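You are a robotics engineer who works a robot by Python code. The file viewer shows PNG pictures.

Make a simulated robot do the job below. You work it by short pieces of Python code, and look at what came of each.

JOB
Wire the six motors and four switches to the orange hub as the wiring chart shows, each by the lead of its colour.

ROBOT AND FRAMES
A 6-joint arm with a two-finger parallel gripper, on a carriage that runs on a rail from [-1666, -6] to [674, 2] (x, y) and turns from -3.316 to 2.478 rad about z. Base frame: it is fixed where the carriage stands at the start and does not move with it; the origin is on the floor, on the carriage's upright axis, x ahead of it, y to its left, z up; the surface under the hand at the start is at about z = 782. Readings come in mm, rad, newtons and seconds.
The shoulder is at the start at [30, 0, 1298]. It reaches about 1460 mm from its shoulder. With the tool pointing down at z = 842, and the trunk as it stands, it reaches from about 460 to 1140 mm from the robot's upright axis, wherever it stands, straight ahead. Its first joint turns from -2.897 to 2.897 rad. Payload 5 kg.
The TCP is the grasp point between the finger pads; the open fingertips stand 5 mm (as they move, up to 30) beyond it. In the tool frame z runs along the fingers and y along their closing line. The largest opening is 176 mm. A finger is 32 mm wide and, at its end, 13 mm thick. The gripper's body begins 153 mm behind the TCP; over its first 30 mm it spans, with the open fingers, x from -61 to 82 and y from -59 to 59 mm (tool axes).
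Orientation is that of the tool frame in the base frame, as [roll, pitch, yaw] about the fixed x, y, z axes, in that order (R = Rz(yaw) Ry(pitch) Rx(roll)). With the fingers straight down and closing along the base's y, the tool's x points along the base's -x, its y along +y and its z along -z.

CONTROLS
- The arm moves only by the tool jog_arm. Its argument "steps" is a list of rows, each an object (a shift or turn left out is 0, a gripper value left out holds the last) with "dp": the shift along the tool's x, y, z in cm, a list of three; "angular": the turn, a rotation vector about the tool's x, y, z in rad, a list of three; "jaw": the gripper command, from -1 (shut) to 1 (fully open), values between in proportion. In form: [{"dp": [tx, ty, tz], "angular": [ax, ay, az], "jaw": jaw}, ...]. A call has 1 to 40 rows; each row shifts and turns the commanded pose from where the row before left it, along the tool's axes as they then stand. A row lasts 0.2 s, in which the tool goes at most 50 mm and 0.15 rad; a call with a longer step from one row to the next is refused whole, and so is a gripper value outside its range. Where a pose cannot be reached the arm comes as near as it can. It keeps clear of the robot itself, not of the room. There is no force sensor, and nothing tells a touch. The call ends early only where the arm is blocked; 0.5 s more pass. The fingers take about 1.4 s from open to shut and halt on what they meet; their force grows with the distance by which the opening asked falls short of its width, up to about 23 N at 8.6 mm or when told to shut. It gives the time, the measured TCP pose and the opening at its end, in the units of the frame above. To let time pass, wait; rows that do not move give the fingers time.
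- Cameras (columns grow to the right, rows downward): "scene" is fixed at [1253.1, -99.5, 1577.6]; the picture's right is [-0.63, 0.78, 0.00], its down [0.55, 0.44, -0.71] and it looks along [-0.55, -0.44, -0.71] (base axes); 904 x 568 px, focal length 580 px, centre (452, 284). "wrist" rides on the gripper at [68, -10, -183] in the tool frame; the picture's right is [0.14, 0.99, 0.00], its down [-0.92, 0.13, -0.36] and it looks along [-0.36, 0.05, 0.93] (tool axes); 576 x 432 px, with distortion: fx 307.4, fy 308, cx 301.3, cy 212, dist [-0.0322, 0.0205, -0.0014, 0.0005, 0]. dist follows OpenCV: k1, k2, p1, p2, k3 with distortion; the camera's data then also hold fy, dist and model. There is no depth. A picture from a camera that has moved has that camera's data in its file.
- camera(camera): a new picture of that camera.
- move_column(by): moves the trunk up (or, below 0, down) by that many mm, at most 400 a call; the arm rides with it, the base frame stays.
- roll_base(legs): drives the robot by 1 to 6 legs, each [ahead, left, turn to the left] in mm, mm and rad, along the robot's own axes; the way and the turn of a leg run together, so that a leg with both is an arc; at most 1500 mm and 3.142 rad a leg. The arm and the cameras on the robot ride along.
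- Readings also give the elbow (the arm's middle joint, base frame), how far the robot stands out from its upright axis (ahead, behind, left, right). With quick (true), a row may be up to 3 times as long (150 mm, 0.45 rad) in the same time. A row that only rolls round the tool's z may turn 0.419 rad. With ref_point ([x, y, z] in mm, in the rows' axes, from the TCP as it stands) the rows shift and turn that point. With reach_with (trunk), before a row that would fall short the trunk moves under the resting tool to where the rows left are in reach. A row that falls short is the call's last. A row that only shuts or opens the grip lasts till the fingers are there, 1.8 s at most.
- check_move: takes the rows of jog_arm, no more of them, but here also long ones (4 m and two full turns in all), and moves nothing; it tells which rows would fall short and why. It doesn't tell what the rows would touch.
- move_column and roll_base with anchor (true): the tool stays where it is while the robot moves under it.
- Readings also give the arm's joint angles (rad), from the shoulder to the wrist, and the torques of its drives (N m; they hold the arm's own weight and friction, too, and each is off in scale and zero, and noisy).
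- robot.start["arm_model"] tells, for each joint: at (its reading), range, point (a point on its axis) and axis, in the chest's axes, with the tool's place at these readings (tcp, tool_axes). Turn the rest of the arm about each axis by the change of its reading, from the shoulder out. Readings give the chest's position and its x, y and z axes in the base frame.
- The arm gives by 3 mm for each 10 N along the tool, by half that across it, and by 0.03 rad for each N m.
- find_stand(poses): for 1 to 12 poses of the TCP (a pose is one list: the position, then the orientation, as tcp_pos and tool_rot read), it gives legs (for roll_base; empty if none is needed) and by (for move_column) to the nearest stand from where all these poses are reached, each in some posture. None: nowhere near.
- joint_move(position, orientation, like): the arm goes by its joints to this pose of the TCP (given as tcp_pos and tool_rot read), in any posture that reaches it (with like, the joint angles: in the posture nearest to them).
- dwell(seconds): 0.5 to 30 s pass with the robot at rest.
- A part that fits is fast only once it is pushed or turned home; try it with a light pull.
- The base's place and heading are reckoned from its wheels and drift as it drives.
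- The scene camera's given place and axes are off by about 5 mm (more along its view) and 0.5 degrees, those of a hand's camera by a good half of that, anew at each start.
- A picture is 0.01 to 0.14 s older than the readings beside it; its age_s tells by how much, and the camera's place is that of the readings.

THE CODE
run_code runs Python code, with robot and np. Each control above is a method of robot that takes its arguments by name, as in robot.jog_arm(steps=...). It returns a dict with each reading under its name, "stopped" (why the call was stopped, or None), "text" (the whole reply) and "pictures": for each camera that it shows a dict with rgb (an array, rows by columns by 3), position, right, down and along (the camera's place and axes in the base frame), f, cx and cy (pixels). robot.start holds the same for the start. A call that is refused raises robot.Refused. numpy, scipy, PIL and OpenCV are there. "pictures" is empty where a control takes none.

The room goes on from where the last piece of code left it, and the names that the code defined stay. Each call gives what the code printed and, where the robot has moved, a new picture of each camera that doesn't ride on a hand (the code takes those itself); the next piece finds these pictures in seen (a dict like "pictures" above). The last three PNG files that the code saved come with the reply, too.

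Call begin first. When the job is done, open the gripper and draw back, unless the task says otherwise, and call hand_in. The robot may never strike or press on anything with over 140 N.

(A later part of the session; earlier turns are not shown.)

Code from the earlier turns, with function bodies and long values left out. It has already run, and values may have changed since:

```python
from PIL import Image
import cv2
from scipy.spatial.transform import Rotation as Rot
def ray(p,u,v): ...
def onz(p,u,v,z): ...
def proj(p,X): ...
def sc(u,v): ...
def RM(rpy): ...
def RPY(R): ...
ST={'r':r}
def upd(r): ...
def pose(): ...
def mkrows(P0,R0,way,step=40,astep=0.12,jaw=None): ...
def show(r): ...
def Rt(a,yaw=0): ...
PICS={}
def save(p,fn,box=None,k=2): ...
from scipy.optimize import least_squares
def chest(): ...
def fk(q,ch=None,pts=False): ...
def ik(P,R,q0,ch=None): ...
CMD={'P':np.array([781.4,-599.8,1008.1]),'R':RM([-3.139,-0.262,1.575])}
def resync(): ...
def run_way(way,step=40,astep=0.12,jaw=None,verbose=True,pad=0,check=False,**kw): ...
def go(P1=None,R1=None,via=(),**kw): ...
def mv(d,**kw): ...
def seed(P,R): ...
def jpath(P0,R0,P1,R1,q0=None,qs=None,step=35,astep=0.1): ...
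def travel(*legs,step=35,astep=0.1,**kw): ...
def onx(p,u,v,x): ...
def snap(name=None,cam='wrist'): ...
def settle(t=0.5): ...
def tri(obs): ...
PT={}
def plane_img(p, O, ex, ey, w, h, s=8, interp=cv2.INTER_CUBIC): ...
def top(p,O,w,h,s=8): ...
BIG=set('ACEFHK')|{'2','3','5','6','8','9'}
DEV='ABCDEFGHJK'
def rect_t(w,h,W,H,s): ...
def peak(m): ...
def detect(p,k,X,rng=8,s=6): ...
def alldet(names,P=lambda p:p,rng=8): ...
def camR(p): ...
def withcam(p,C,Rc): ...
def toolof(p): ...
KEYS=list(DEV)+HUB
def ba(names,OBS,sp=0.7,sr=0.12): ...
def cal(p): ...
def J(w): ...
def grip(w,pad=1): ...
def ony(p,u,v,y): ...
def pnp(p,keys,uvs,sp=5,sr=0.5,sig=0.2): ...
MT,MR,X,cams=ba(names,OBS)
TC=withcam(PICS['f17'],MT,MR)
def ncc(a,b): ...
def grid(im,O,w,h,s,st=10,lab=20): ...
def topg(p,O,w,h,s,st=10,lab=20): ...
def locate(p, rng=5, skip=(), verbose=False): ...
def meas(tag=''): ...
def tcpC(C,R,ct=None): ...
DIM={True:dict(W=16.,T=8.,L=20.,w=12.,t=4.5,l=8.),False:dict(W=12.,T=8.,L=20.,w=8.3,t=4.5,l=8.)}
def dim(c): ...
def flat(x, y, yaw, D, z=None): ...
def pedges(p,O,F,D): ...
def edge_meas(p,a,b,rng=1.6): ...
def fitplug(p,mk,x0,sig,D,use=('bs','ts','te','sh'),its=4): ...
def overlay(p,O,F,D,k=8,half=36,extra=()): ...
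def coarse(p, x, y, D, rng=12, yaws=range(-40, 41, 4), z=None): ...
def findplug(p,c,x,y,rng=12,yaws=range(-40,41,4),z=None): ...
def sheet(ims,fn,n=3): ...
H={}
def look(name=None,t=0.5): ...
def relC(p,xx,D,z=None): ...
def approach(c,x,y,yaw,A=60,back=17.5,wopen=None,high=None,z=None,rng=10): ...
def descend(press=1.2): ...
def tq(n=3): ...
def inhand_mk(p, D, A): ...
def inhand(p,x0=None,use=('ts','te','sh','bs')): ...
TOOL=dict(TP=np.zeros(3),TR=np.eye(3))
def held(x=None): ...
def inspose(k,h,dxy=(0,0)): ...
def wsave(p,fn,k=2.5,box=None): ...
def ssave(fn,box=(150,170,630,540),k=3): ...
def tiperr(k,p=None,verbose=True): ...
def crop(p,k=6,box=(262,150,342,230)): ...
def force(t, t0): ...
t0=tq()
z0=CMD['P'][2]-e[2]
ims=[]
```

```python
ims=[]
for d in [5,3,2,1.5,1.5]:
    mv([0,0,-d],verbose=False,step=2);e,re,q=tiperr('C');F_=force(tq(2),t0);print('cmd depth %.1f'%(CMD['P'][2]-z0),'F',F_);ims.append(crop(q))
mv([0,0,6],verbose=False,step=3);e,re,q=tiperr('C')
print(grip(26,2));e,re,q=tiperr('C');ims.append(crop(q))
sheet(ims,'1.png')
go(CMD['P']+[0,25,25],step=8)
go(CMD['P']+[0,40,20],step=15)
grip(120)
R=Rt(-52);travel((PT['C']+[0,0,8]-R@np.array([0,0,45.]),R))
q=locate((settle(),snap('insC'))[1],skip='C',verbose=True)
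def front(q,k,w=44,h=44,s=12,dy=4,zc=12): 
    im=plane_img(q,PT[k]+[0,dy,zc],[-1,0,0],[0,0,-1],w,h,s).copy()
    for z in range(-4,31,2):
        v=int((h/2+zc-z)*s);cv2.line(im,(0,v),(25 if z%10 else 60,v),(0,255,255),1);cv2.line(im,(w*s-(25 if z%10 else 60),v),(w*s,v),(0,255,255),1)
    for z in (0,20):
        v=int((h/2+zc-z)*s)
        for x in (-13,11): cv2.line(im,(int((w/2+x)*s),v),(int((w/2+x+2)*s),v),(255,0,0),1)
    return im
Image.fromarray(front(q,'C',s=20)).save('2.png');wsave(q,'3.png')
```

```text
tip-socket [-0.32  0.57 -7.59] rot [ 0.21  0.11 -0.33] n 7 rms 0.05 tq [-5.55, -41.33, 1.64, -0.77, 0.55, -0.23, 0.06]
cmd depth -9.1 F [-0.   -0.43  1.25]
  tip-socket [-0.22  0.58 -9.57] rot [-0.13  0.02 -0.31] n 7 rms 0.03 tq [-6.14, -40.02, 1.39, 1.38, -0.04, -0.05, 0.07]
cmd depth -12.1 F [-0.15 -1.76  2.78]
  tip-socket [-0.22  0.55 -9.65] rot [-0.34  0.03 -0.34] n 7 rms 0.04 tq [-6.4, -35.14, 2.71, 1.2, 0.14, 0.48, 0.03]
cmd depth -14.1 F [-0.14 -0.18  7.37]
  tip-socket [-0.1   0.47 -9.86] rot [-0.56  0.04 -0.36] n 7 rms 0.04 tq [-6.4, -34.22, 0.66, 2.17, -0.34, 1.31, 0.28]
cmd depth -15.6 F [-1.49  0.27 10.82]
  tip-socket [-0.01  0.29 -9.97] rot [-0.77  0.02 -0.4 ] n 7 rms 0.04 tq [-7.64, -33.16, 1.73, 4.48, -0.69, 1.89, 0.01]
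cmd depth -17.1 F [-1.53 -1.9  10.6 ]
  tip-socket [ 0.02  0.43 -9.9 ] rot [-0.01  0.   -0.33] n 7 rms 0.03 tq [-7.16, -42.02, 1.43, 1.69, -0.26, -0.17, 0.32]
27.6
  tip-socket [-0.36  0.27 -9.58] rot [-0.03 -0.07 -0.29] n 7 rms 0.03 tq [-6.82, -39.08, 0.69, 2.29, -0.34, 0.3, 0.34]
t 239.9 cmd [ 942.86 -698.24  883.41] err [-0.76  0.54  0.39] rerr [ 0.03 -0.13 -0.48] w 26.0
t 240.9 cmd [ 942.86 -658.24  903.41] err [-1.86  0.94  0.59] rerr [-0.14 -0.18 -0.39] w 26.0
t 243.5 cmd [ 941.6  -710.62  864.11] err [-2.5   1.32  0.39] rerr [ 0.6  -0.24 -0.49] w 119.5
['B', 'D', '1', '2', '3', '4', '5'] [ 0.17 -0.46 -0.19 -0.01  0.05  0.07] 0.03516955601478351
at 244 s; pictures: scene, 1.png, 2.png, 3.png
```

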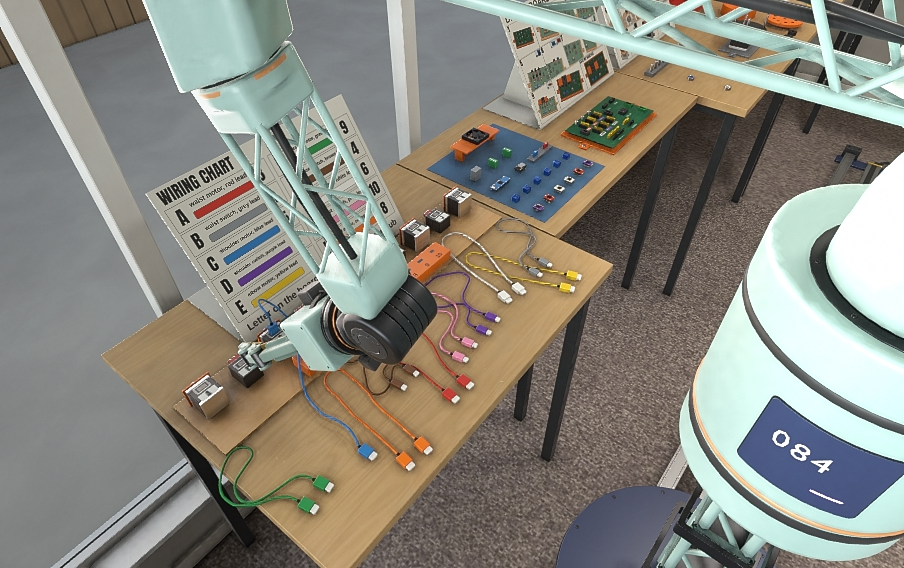

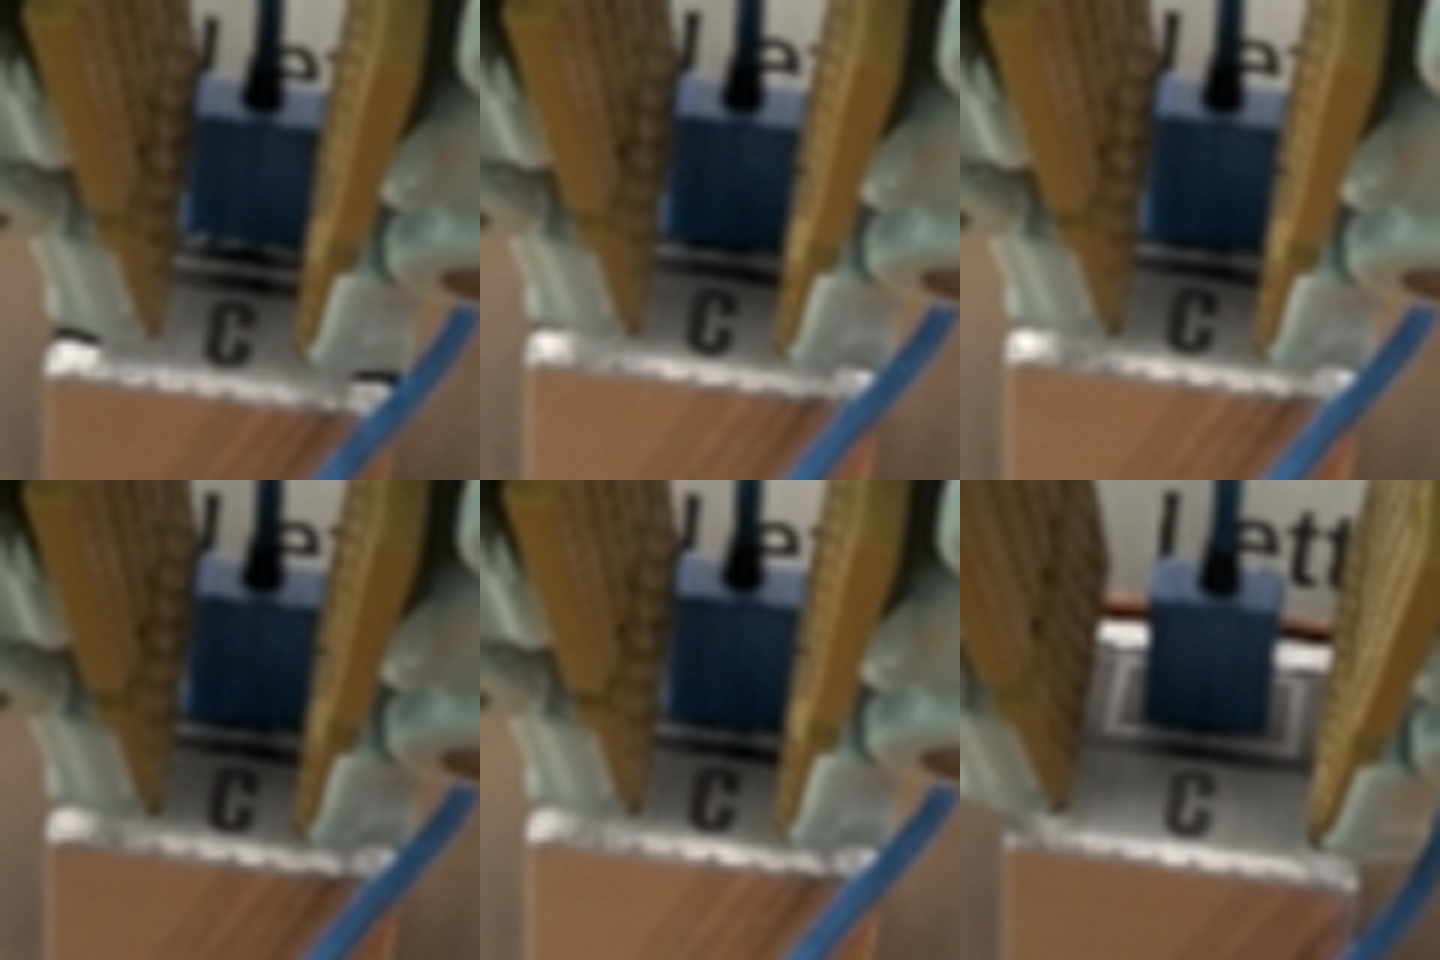

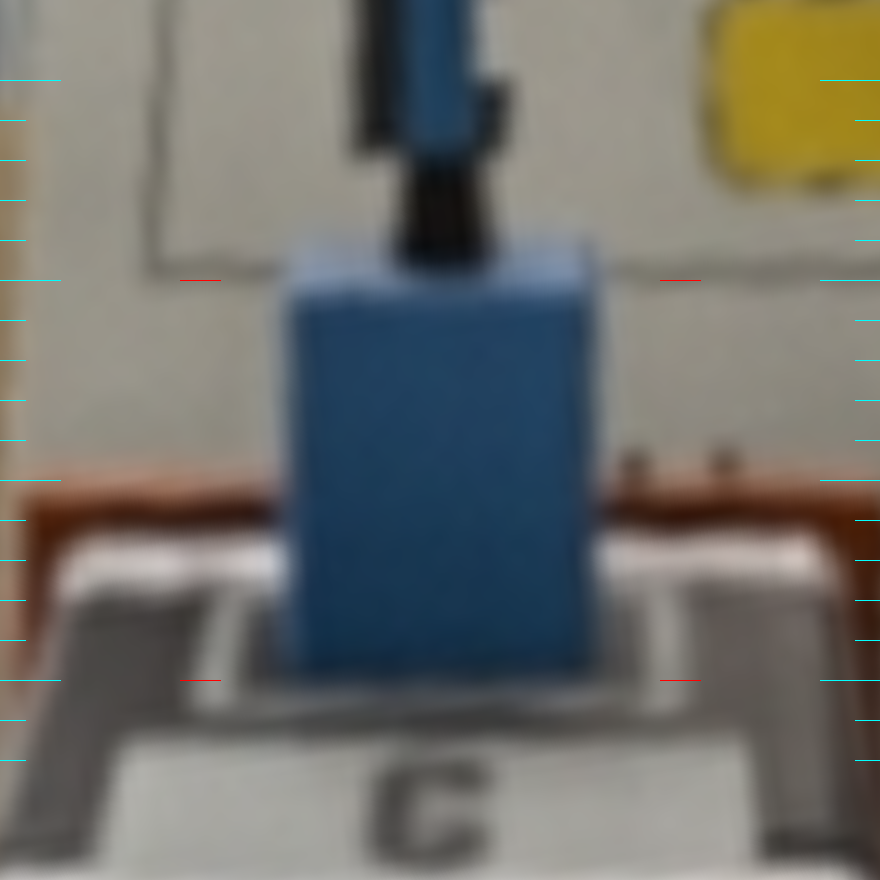

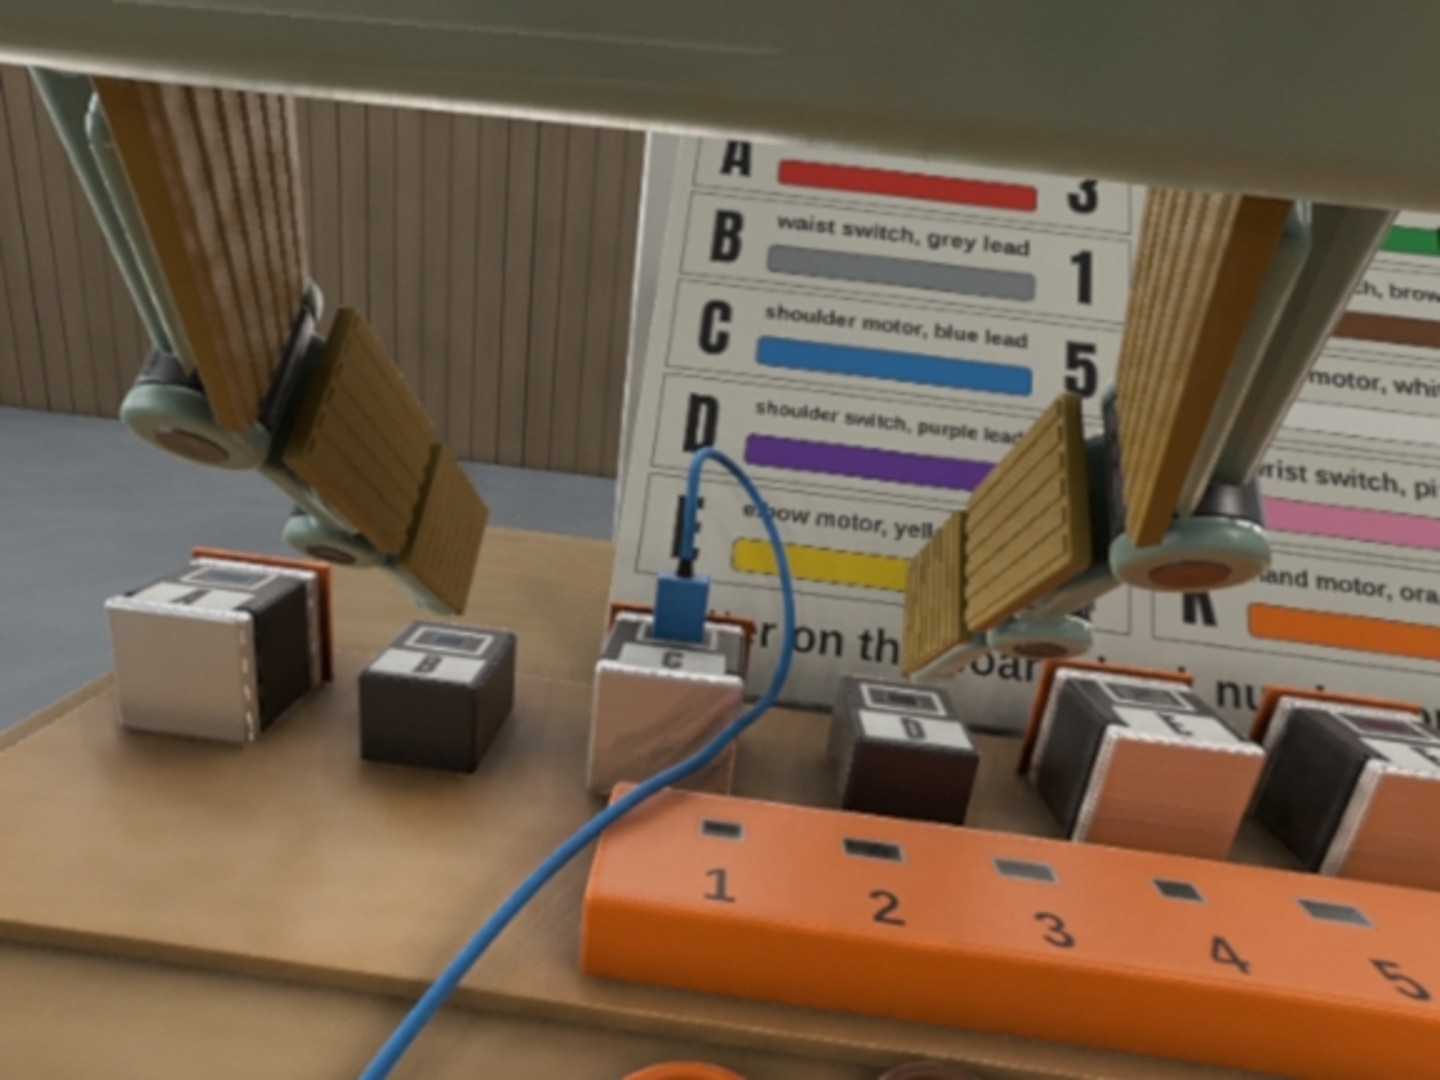

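```python
from scipy.optimize import minimize
gray=lambda im:im.astype(np.float32).mean(2)
def chartplane(x):
    Rm=Rot.from_euler('xz',np.radians([x[1],x[2]])).as_matrix()
    return np.array([760,x[0],880.]),Rm@np.array([-1.,0,0]),Rm@np.array([0,0,-1.])
def cimg(p,x,du,dv,w,h,s):
    O,ex,ey=chartplane(x);return gray(plane_img(p,O+ex*du+ey*dv,ex,ey,w,h,s))
def nc(a,b):
    a=a-cv2.GaussianBlur(a,(0,0),8);b=b-cv2.GaussianBlur(b,(0,0),8);return (a*b).sum()/np.sqrt((a*a).sum()*(b*b).sum())
prs=[('i680','i780',20,-20),('i780','i880',-70,-20),('i680','i780',20,50),('i780','i880',-70,50),('i880','i980',-160,10),('i580','i680',130,10)]
cost=lambda x:-np.mean([nc(cimg(cams[a],x,du,dv,60,60,1.5),cimg(cams[b],x,du,dv,60,60,1.5)) for a,b,du,dv in prs])
best=min(([y,t,0.2] for y in np.arange(-880,-830,3) for t in (27,30,33)),key=cost);print(best,cost(best))
s=minimize(cost,best,method='Nelder-Mead',options=dict(xatol=.02,fatol=1e-5,initial_simplex=np.array(best)+np.vstack([np.zeros(3),np.diag([1.5,1,.5])])));CH=s.x;print(CH,s.fun)
O,ex,ey=chartplane(CH)
Image.fromarray(np.vstack([plane_img(cams[n],O,ex,ey,460,240,2) for n in ['i680','i880']])).save('1.png')
```

```text
[np.int64(-850), 30, 0.2] -0.97166586
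[-849.51   30.05   -0.07] -0.9753647446632385
at 244 s; pictures: 1.png
```

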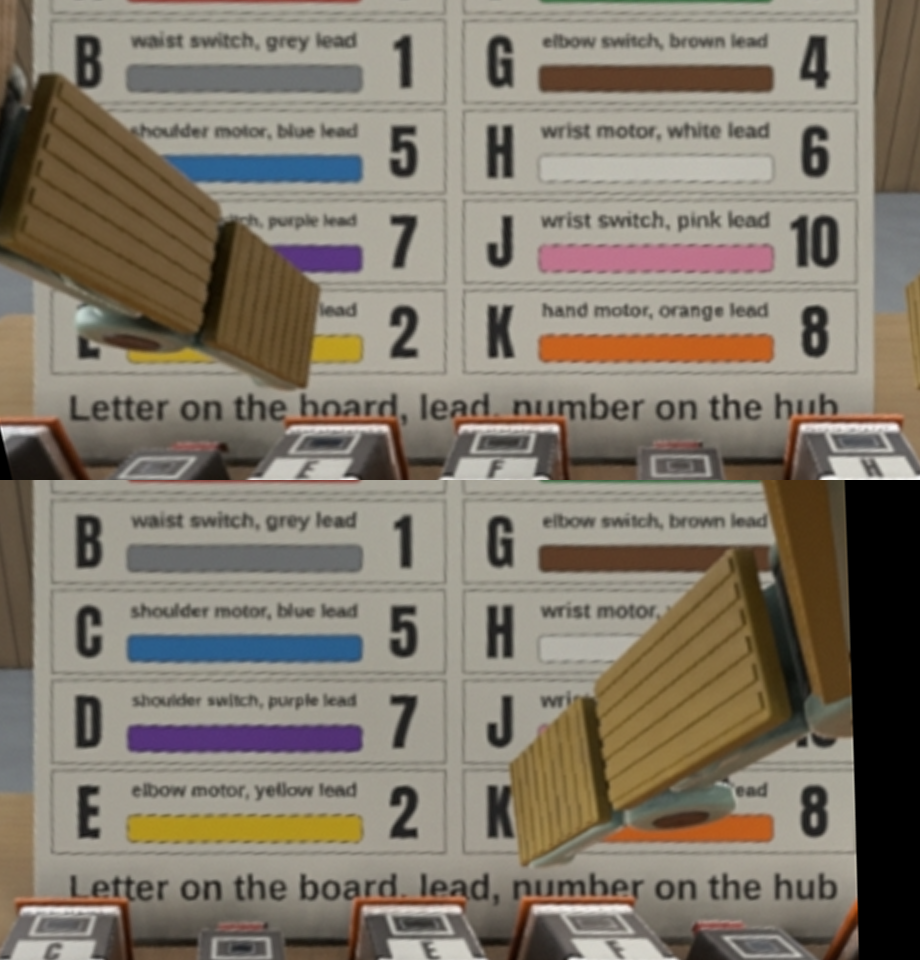

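```python
LM=[];LS=4
def addlm(name,n,X,ex,ey,w,h):
    LM.append(dict(name=name,X=np.array(X,float),ex=np.array(ex,float),ey=np.array(ey,float),w=w,h=h,T=gray(plane_img(cams[n],X,ex,ey,w,h,LS))))
O,ex,ey=chartplane(CH)
for j,v in enumerate([60,150,240,332]):
    for u,n in [(88,'i880'),(403,'i880'),(500,'i680'),(815,'i680')]:
        addlm('ch%d_%d'%(j,u),n,O+ex*(u/2-230)+ey*(v/2-120),ex,ey,26,32)
    for u,n in [(140,'i880'),(350,'i880'),(552,'i680'),(762,'i680')]:
        addlm('cb%d_%d'%(j,u),n,O+ex*(u/2-230)+ey*((v+8)/2-120),ex,ey,26,32)
for u in (95,160,230,320,450,560,640,720,810):
    addlm('tx%d'%u,'i880' if u<700 else 'r800',O+ex*(u/2-230)+ey*((403 if u>700 else 406)/2-120),ex,ey,28,14)
LM=[l for l in LM if l['name'] not in('tx720','tx810')]
XS=[480,580,680,780,880,980,1080]
for k in KEYS:
    n='t%d'%min(XS,key=lambda x:abs(x-PT[k][0]))
    if k in DEV: addlm('L'+k,n,PT[k]+[0,17,0],[-1,0,0],[0,1,0],20,17)
    else: addlm('L'+k,n,PT[k]+[0,17,0],[-1,0,0],[0,1,0],16,15)
def detlm(p,l,rng):
    uv=proj(p,l['X'])[0]
    if (l['X']-p['position'])@p['along']<50 or not(20<uv[0]<556 and 14<uv[1]<325+0.09*uv[0]): return None
    im=gray(plane_img(p,l['X'],l['ex'],l['ey'],l['w']+2*rng,l['h']+2*rng,LS))
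    i,j,s_=peak(cv2.matchTemplate(im,l['T'],cv2.TM_CCOEFF_NORMED))
    return proj(p,l['X']+l['ex']*(i/LS-rng)+l['ey']*(j/LS-rng))[0],s_
def locate(p,rng=5,skip=(),verbose=False,socks=True,lms=True):
    q=cal(p);P0,R0=toolof(p)
    def mk(x):
        P=P0+x[:3];R=Rot.from_rotvec(np.radians(x[3:])).as_matrix()@R0
        c=withcam(p,P+R@MT,R@MR);c['TP'],c['TR']=P,R;return c
    ms=[]
    for k in KEYS if socks else ():
        if k in skip: continue
        d=detect(q,k,PT[k],rng)
        if d is not None and d[1]>(0.72 if k in DEV else 0.955): ms.append((k,PT[k],d[0],0.15 if k in 'ACEFHK' else 0.07))
    for l in LM if lms else ():
        d=detlm(q,l,4)
        if d is not None and d[1]>(0.88 if l['name'][0]=='L' else 0.93): ms.append((l['name'],l['X'],d[0],0.12))
    if not ms:
        q.update(n=0,rms=0,ks=[]);return q
    for it in range(2):
        X=np.array([m[1] for m in ms]);uv=np.array([m[2] for m in ms]);sg=np.array([m[3] for m in ms])[:,None]
        s=least_squares(lambda x:np.r_[x[:3]/0.6,x[3:]/0.07,((proj(mk(x),X)-uv)/sg).ravel()],np.zeros(6),loss='soft_l1',f_scale=2)
        q=mk(s.x);e=np.linalg.norm(proj(q,X)-uv,axis=1)
        if it==0:
            keep=[m for m,ee in zip(ms,e) if ee<0.45]
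            if len(keep)==len(ms) or not keep: break
            ms=keep
    q.update(n=len(ms),ks=[m[0] for m in ms],rms=np.sqrt((e**2).mean()/2),dx=s.x)
    if verbose: print(q['ks'],s.x,q['rms'])
    return q
for n in ['insC','i580','i1080','i480','r800']:
    a=locate(PICS[n],lms=False);b=locate(PICS[n],socks=False,verbose=True);print(n,a['n'],b['n'],(a['TP']+a['TR']@[0,0,45])-(b['TP']+b['TR']@[0,0,45]))
```

```text
['ch0_88', 'ch0_403', 'cb0_140', 'cb0_350', 'ch1_88', 'cb1_140', 'cb1_350', 'ch2_88', 'tx230', 'LA', 'LB', 'LD', 'LE', 'L1', 'L2', 'L3', 'L4'] [ 0.18 -0.37 -0.15 -0.02  0.08  0.05] 0.08770210128798075
insC 7 17 [ 0.01 -0.09 -0.04]
['ch0_403', 'ch0_500', 'ch0_815', 'cb0_350', 'cb0_552', 'cb0_762', 'ch1_403', 'ch1_500', 'ch1_815', 'cb1_552', 'cb1_762', 'ch2_500', 'ch2_815', 'cb2_552', 'cb2_762', 'ch3_815', 'cb3_552', 'cb3_762', 'tx450', 'tx640', 'LF', 'LG', 'LH', 'LJ', 'LK', 'L6', 'L7', 'L8', 'L9', 'L10'] [-0.33 -0.27 -0.09 -0.05 -0.01  0.04] 0.07327545941850219
i580 10 30 [-0.04  0.   -0.03]
['ch0_88', 'cb0_140', 'ch1_88', 'cb1_140', 'ch2_88', 'ch3_88', 'ch3_403', 'tx95', 'tx160', 'tx230', 'tx320', 'LA', 'LB', 'LC', 'LD', 'L1'] [ 0.66  0.72 -0.05 -0.06  0.04 -0.03] 0.06624420546268552
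i1080 6 16 [-0.02 -0.05  0.05]
['ch0_500', 'ch0_815', 'cb0_552', 'cb0_762', 'ch1_815', 'cb1_762', 'ch2_815', 'cb2_762', 'ch3_815', 'cb3_762', 'tx450', 'tx640', 'LG', 'LH', 'LJ', 'LK', 'L9', 'L10'] [ 0.34 -0.43 -0.09  0.02 -0.07 -0.01] 0.07719360403649045
i480 4 18 [0.01 0.03 0.03]
['ch3_88', 'ch3_403', 'ch3_500', 'ch3_815', 'cb3_140', 'cb3_350', 'cb3_552', 'cb3_762', 'tx95', 'tx160', 'tx230', 'tx320', 'tx640', 'LC', 'LD', 'LE', 'LF', 'L2', 'L3', 'L4', 'L5', 'L6', 'L7', 'L10'] [-0.15  0.34  0.14 -0.03 -0.03  0.04] 0.062469233497832434
r800 9 24 [ 0.05 -0.03 -0.04]
at 244 s; pictures: none, as the robot has not moved
```

```python
def touch(maxn=6):
    # lower till the wrist torque shows the table
    t0=H['tfree']
    for i in range(maxn):
        t1=tq(2)
        if t1[5]-t0[5]<-0.55: break
        mv([0,0,-.7],verbose=False)
    print('  touch after',i,'dtq',(t1-t0)[[1,3,5]])
def descend(press=0.3):
    D,tgt,z=H['D'],H['tgt'],H['z']
    P,R=tgt(H['xx'],12);go(P-H['off'],R,step=12,verbose=False)
    for it,h in enumerate([3.5,-press]):
        p=look();xx,res=fitplug(p,lambda x:flat(*x,D,z),H['xx'],np.array([3,3,5]),D);H['xx']=xx
        d,ye=relC(p,xx,D,z);print('  plug',xx,'C rel',d,'yaw err %.1f'%ye)
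        if it==0: H['tfree']=tq(3)
        off=p['TP']-CMD['P'];off[2]=.5*(off[2]+H['off'][2]);H['off']=off
        P,R=tgt(xx,h);go(P-off,R,step=6,verbose=False)
    touch()
    p=look();xx,res=fitplug(p,lambda x:flat(*x,D,z),H['xx'],np.array([3,3,5]),D);H['xx']=xx
    x,res,im=inhand(p)
    print('  down: plug',xx,'C rel',relC(p,xx,D,z)[0],'in hand',x)
    H['ims'].append(im);H['pdown']=p
    return x
def close_lift(h=25):
    w=grip(0,2);p=look();x,res,im1=inhand(p);print('  shut w',w,x)
    mv([0,0,h],step=8,verbose=False)
    p=look();x,res,im2=inhand(p,x);print('  lifted w',ST['r']['width'],x,[r[1] for r in res])
    H['ih']=x;H['ims']+=[im2];H['ref']=p
mv([0,40,70],step=25)
travel(([940,-600,960],Rt(10)),jaw=J(26))
p=look();xx,res,s_=findplug(p,'blue',985,-478);print(xx,s_)
p=approach('blue',*xx,back=17.5)
descend()
sheet(H['ims'],'1.png',2)
```

```text
t 245.2 cmd [ 941.6  -670.62  934.11] err [-1.3   0.82 -0.71] rerr [ 0.2  -0.16 -0.18] w 119.5
t 248.0 cmd [ 940. -600.  960.] err [-0.8  0.3  0.9] rerr [ 0.03  0.09 -0.32] w 26.0
[ 989.82 -477.45    4.46] 1.2026374
plug [ 989.61 -478.79    3.22] score 0.87 res [-0.09, -0.01, 0.1, -0.06, 0.04, 0.08, -0.04, -0.08, 0.1] relC (array([ -1.38, -16.01,  31.04]), np.float64(1.0842821185943017))
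  plug [ 990.79 -478.33    2.32] C rel [  1.71 -17.43  13.14] yaw err 0.7
  plug [ 990.04 -477.81    3.61] C rel [ -0.43 -17.67   4.61] yaw err -1.3
  touch after 2 dtq [ 2.17 -0.98 -0.99]
  down: plug [ 990.55 -478.5     3.09] C rel [  1.17 -17.64  -0.92] in hand [-1.04 18.47 -0.18]
at 259 s; pictures: scene, 1.png
```

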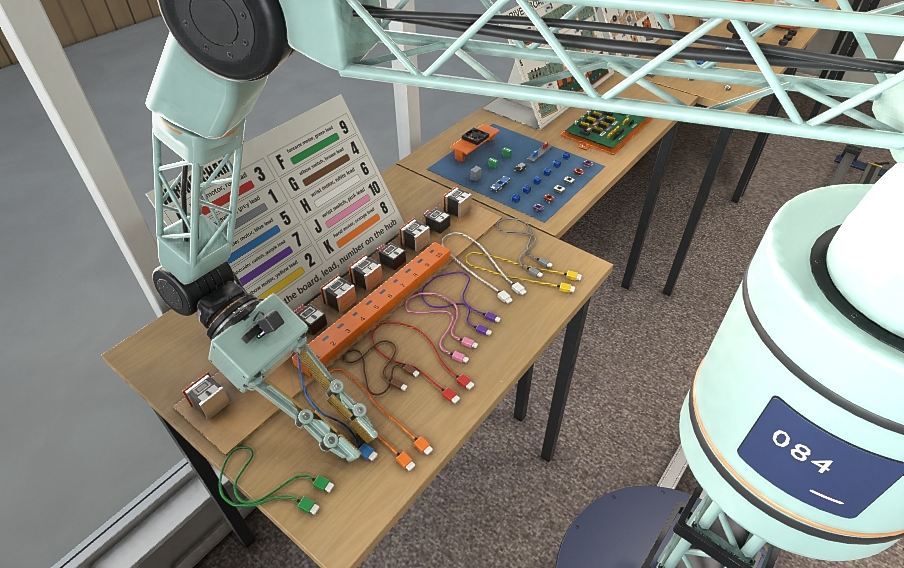

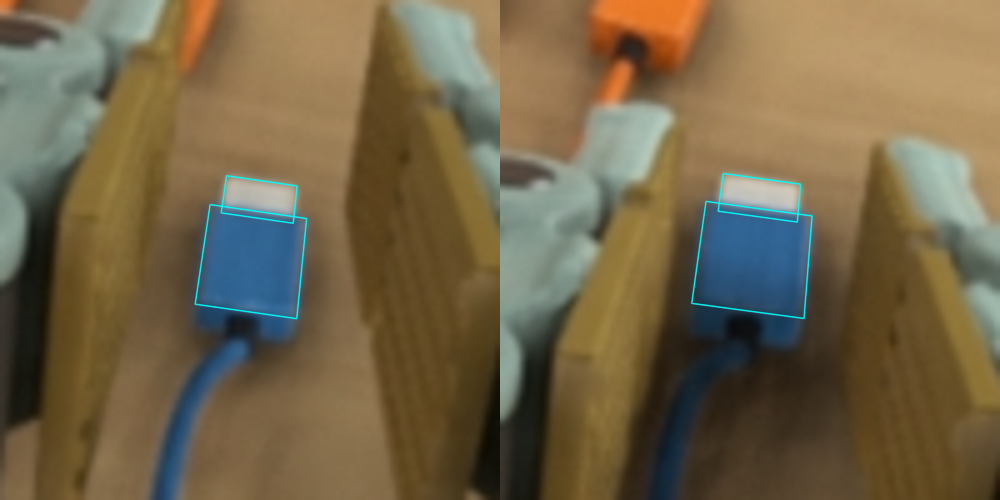

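```python
ZT=782.0
close_lift()
P,R=inspose('5',25)
mv([0,-30,50],step=20)
travel(([880,-580,920],Rt(10)),step=25,astep=0.08)
ssave('1.png')
travel((P+[0,20,25],R),step=25,astep=0.08)
go(P,R,step=12)
p=look();wsave(p,'2.png');ssave('3.png')
x,res,im=inhand(p);print(x,res)
```

```text
shut w 15.9 [-0.18 19.03  2.16]
  lifted w 15.9 [-0.05 19.04  2.38] [-0.09, -0.18, 0.03, -0.07, 0.63, -0.06, 0.19, -0.17, 0.05]
t 263.9 cmd [ 992.59 -541.17  882.42] err [-1.79 -1.13  0.88] rerr [ 0.33  0.04 -0.25] w 15.9
t 266.6 cmd [ 880. -580.  920.] err [-0.8 -0.5  0.2] rerr [-0.03 -0.2  -0.54] w 15.9
t 269.0 cmd [ 779.61 -639.82  900.6 ] err [0.19 2.32 1.4 ] rerr [-0.31 -0.02  0.03] w 15.9
t 270.0 cmd [ 779.61 -659.82  875.6 ] err [-0.61  0.62 -1.  ] rerr [-0.14  0.08 -0.2 ] w 15.9
[-0.05 19.09  1.38] [('bs', 0.05), ('bs', -0.42), ('te', 0.05), ('sh', -0.03), ('bs', 0.53), ('bs', 0.01), ('ts', 0.04), ('te', -0.09), ('sh', 0.08)]
at 270 s; pictures: scene, 1.png, 2.png, 3.png
```

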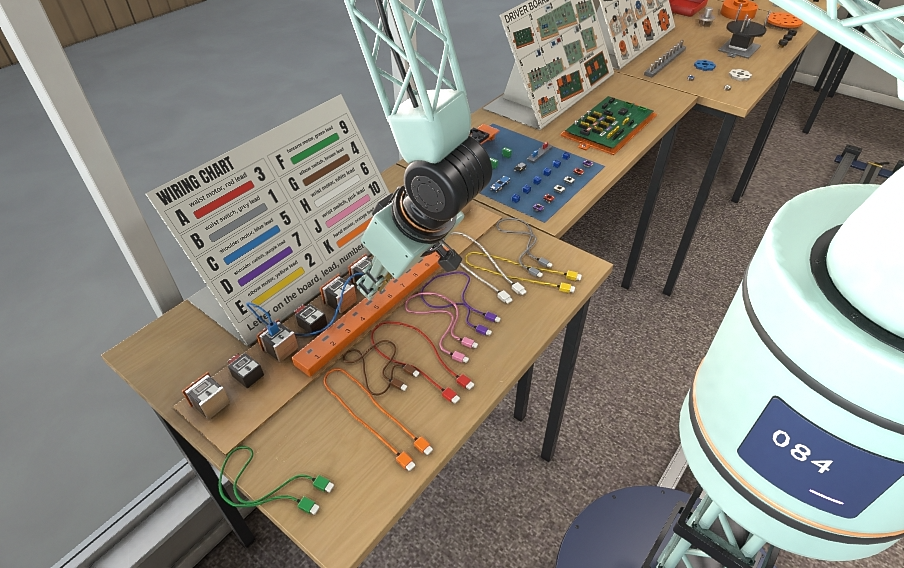

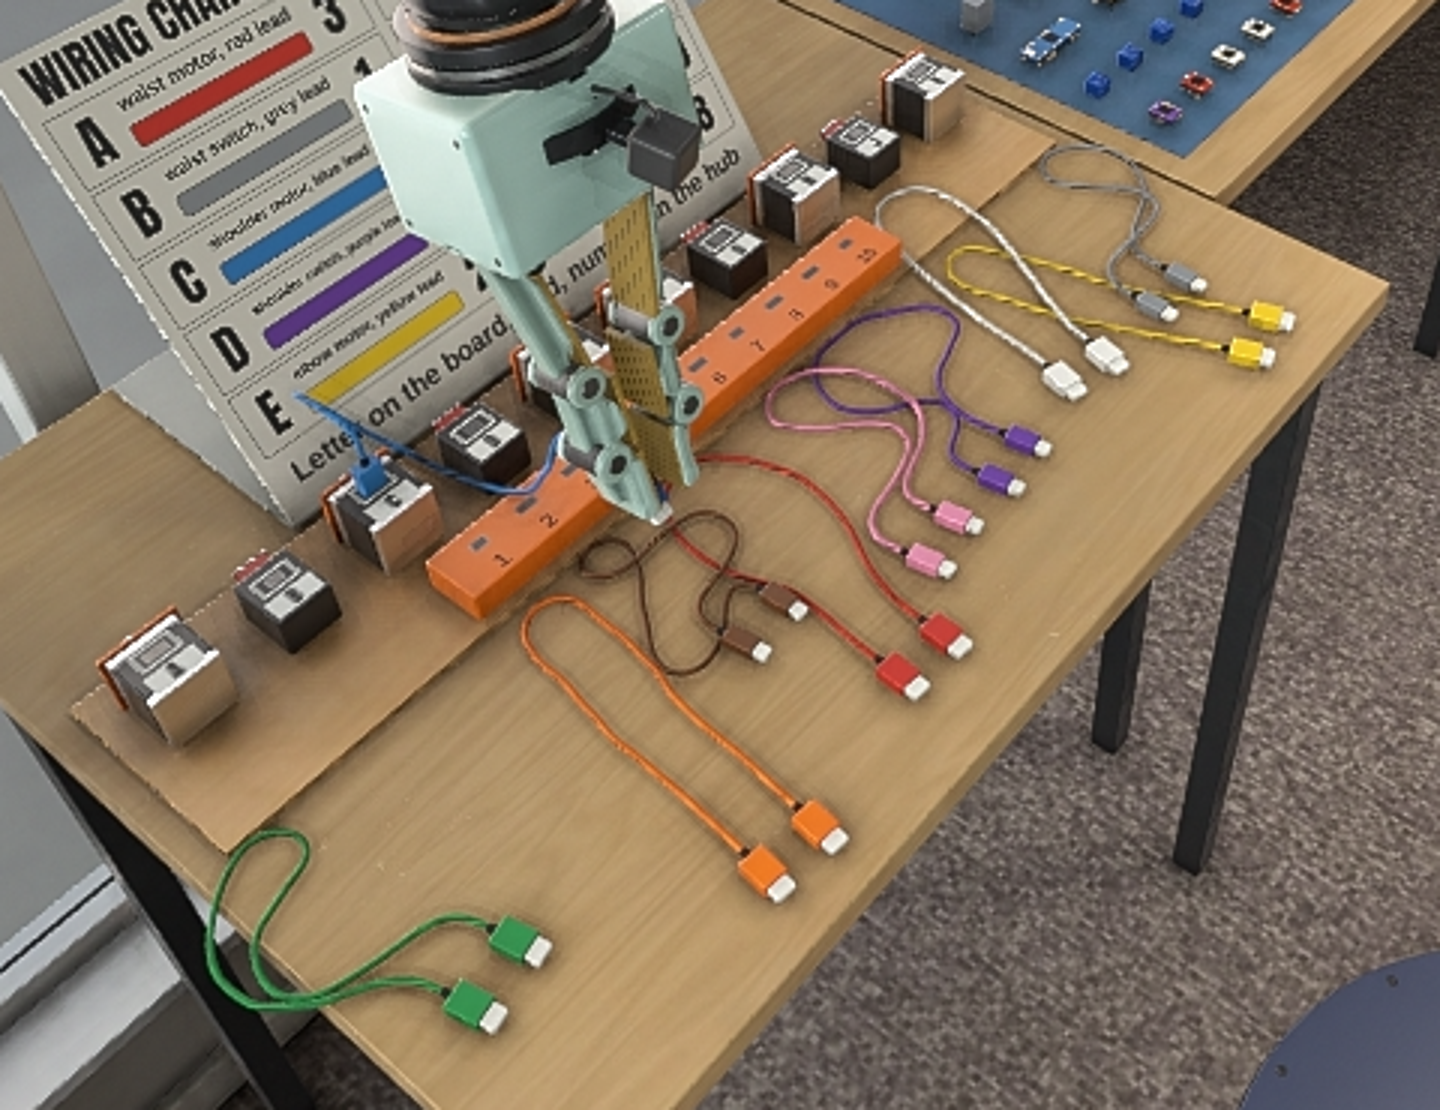

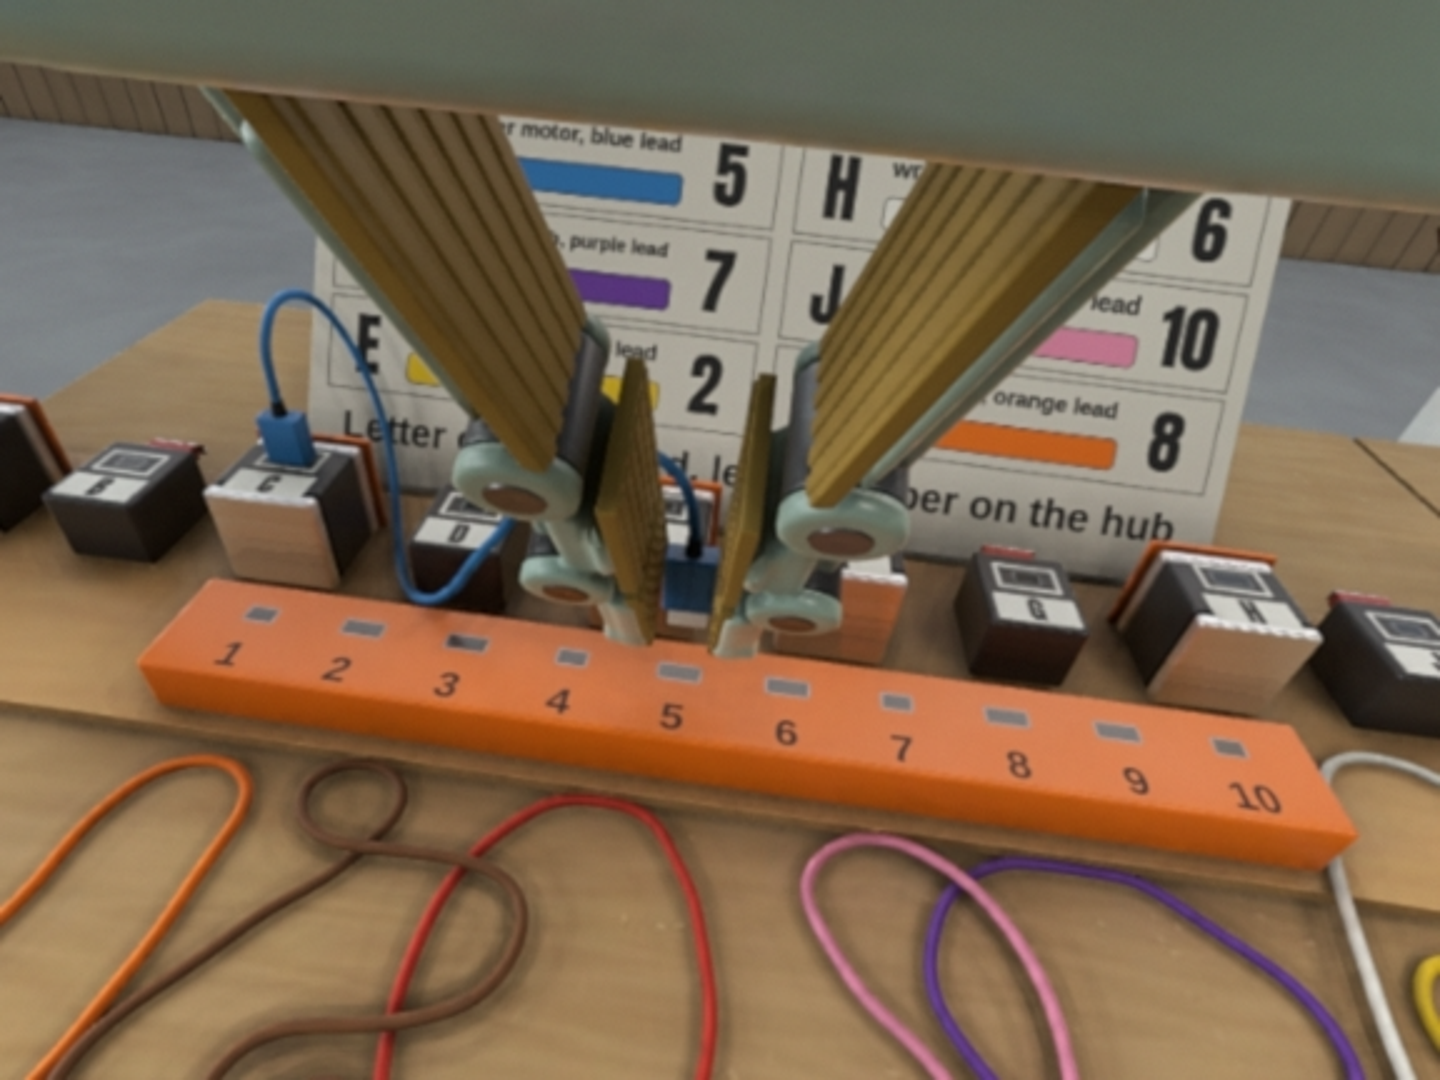

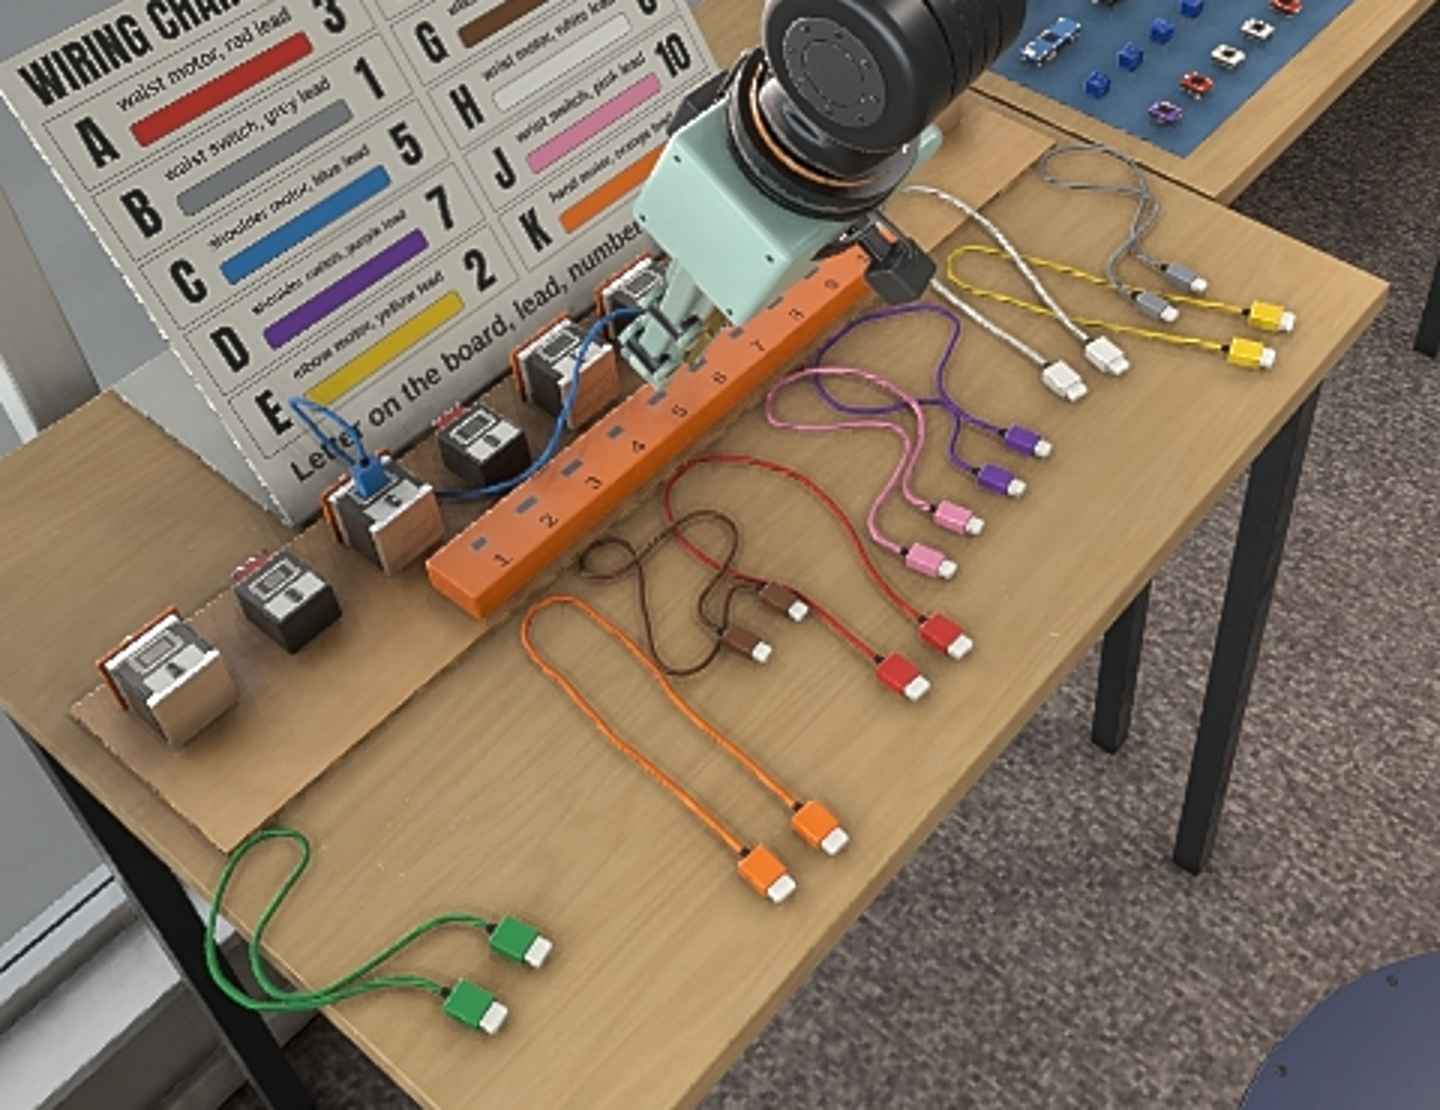

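```python
def slipref(p):
    O,F=inhand_mk(TOOL,H['D'],H['A'])(H['ih']);D=H['D']
    c=proj(TC,O+F@np.array([0,-19.5,D['T']/2]))[0];hw=int(D['W']/2*1.35)-2
    x,y=int(round(c[0])),int(round(c[1]));H['sbox']=(x-hw,y-7,x+hw+1,y+5)
    H['sT']=cv2.resize(p['rgb'][y-7:y+5,x-hw:x+hw+1],None,fx=4,fy=4,interpolation=cv2.INTER_CUBIC).astype(np.float32)
    H['spx']=np.linalg.norm(proj(TC,O+F@np.array([0,-20.5,D['T']/2]))[0]-c)
def slip(p):
    x0,y0,x1,y1=H['sbox'];m=7
    im=cv2.resize(p['rgb'][y0-m:y1+m,x0-2:x1+2],None,fx=4,fy=4,interpolation=cv2.INTER_CUBIC).astype(np.float32)
    i,j,s_=peak(cv2.matchTemplate(im,H['sT'],cv2.TM_CCOEFF_NORMED))
    return (j/4-m)/H['spx'],s_
def align(k,h=2.5,dxy=(0,0),tries=7):
    for i in range(tries):
        e,re,q=tiperr(k,verbose=False);d=e-[dxy[0],dxy[1],h]
        if abs(d[0])<0.45 and abs(d[1])<0.35 and abs(d[2])<1.3 and np.abs(re).max()<0.8: break
        g=1 if i==0 else 0.6
        R=CMD['R'] if i>0 else Rot.from_rotvec(-np.radians(re)).as_matrix()@CMD['R'];tip=held()[0]
        go(CMD['P']+CMD['R']@tip-R@tip-g*d,R,step=8,verbose=False)
    else: e,re,q=tiperr(k,verbose=False)
    print('  aligned after',i,e,'rot',re,'n',q['n'],'rms %.2f'%q['rms'])
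    return e,q
def push(k,e,q,dxy=(0,0),fmax=10.5,n=14):
    slipref(q);t0=tq(3);H['t0']=t0;z0=CMD['P'][2]-e[2];H['z0']=z0;ims=[crop(q,5)];last=e[2];state='?'
    for i in range(n):
        cor=np.zeros(2)
        if e[2]>-0.3: cor=-0.5*(e[:2]-dxy)*(np.abs(e[:2]-dxy)>0.35)
        mv([cor[0],cor[1],-1.5],verbose=False);e,re,q=tiperr(k,verbose=False);F_=force(tq(2),t0);sl,s_=slip(q)
        dep=e[2]+sl;cd=CMD['P'][2]-z0
        print('  cmd %.1f tip'%cd,e,'slip %.1f (%.2f) depth %.1f'%(sl,s_,dep),'F',F_.round(1),'n',q['n'])
        if i%3==1: ims.append(crop(q,5))
        load=e[2]-cd
        if dep>-1.0 and (load>4.2 or sl>1.0): state='blocked';break
        if dep<-5.8 and (load>6.3 or sl>1.2) and last-dep<0.5: state='home';break
        if load>9 or sl>2.5: state='stuck';break
        last=dep
    ims.append(crop(q,5));H['pims']=ims;H['e']=e;print('  ->',state)
    return state
def seated(q,k):
    # height of the shoulder and of the rear edge over the socket's face
    D=DIM[k in BIG];out=[]
    for z in (0,19.3):
        a=PT[k]+[-D['W']/2+2,D['T']/2,z];b=PT[k]+[D['W']/2-2,D['T']/2,z]
        m,n,g=edge_meas(q,a,b,2.2);c=proj(q,(a+b)/2)[0];up=proj(q,(a+b)/2+[0,0,1])[0]-c
        out+=[round(float((m-c)@n/(up@n)),2),int(g)]
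    return out
def release(k,wo=None):
    mv([0,0,max(0,H['e'][2]-(CMD['P'][2]-H['z0'])-0.7)],step=3,verbose=False)
    grip(wo or H['D']['W']+8,2);q=locate((settle(),snap())[1]);print('  released; seat',seated(q,k))
    H['pims'].append(crop(q,5))
    go(CMD['P']+[0,14,12],step=6,verbose=False)
    q=locate((settle(),snap())[1]);print('  seat',seated(q,k));H['pims'].append(front(q,k,40,40,10))
    sheet(H['pims'],'1.png',4)
print('C seat',seated(locate(PICS['insC']),'C'))
H['ih']=(H['ih']+x)/2
P,R=inspose('5',4);go(P,R,step=10,verbose=False)
e,q=align('5')
st=push('5',e,q)
if st=='home': release('5')
else: sheet(H['pims'],'1.png',4)
```

```text
C seat [-0.23, 22, -0.08, 21]
  aligned after 1 [-0.31 -0.33  2.7 ] rot [-0.18  0.03 -0.04] n 29 rms 0.07
  cmd 1.2 tip [-0.33 -0.23  1.29] slip 0.1 (0.99) depth 1.4 F [-0.5  0.6  0.2] n 30
  cmd -0.3 tip [-0.87 -0.28  0.45] slip -0.0 (1.00) depth 0.4 F [0.8 1.6 0.4] n 30
  cmd -1.8 tip [-0.5  -0.39 -0.5 ] slip 0.1 (0.99) depth -0.4 F [-0.7 -0.3  1.4] n 30
  cmd -3.3 tip [-0.44 -0.41 -1.08] slip 0.1 (0.99) depth -1.0 F [-0.3 -1.   2. ] n 31
  cmd -4.8 tip [-0.13 -0.38 -1.89] slip -0.0 (1.00) depth -1.9 F [0.2 0.4 5.4] n 29
  cmd -6.3 tip [-0.1  -0.38 -2.13] slip 0.1 (0.99) depth -2.0 F [0.1 0.1 4.5] n 30
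  cmd -7.8 tip [-0.   -0.3  -4.66] slip 0.1 (0.99) depth -4.5 F [ 0.4 -0.2  4.3] n 30
  cmd -9.3 tip [-0.03 -0.25 -6.04] slip 0.1 (0.99) depth -5.9 F [ 0.3 -1.   4.1] n 31
  cmd -10.8 tip [-0.03 -0.21 -6.93] slip -0.0 (0.99) depth -7.0 F [-0.6  0.4  6.8] n 28
  cmd -12.3 tip [-0.08 -0.19 -7.06] slip -0.0 (0.99) depth -7.1 F [-0.2 -2.   6.5] n 28
  cmd -13.8 tip [-0.24 -0.07 -7.23] slip 0.2 (0.98) depth -7.0 F [-1.3 -0.1 11. ] n 30
  -> home
  released; seat [-0.04, 10, 0.41, 15]
  seat [-0.05, 21, 0.47, 12]
at 295 s; pictures: scene, 1.png
```

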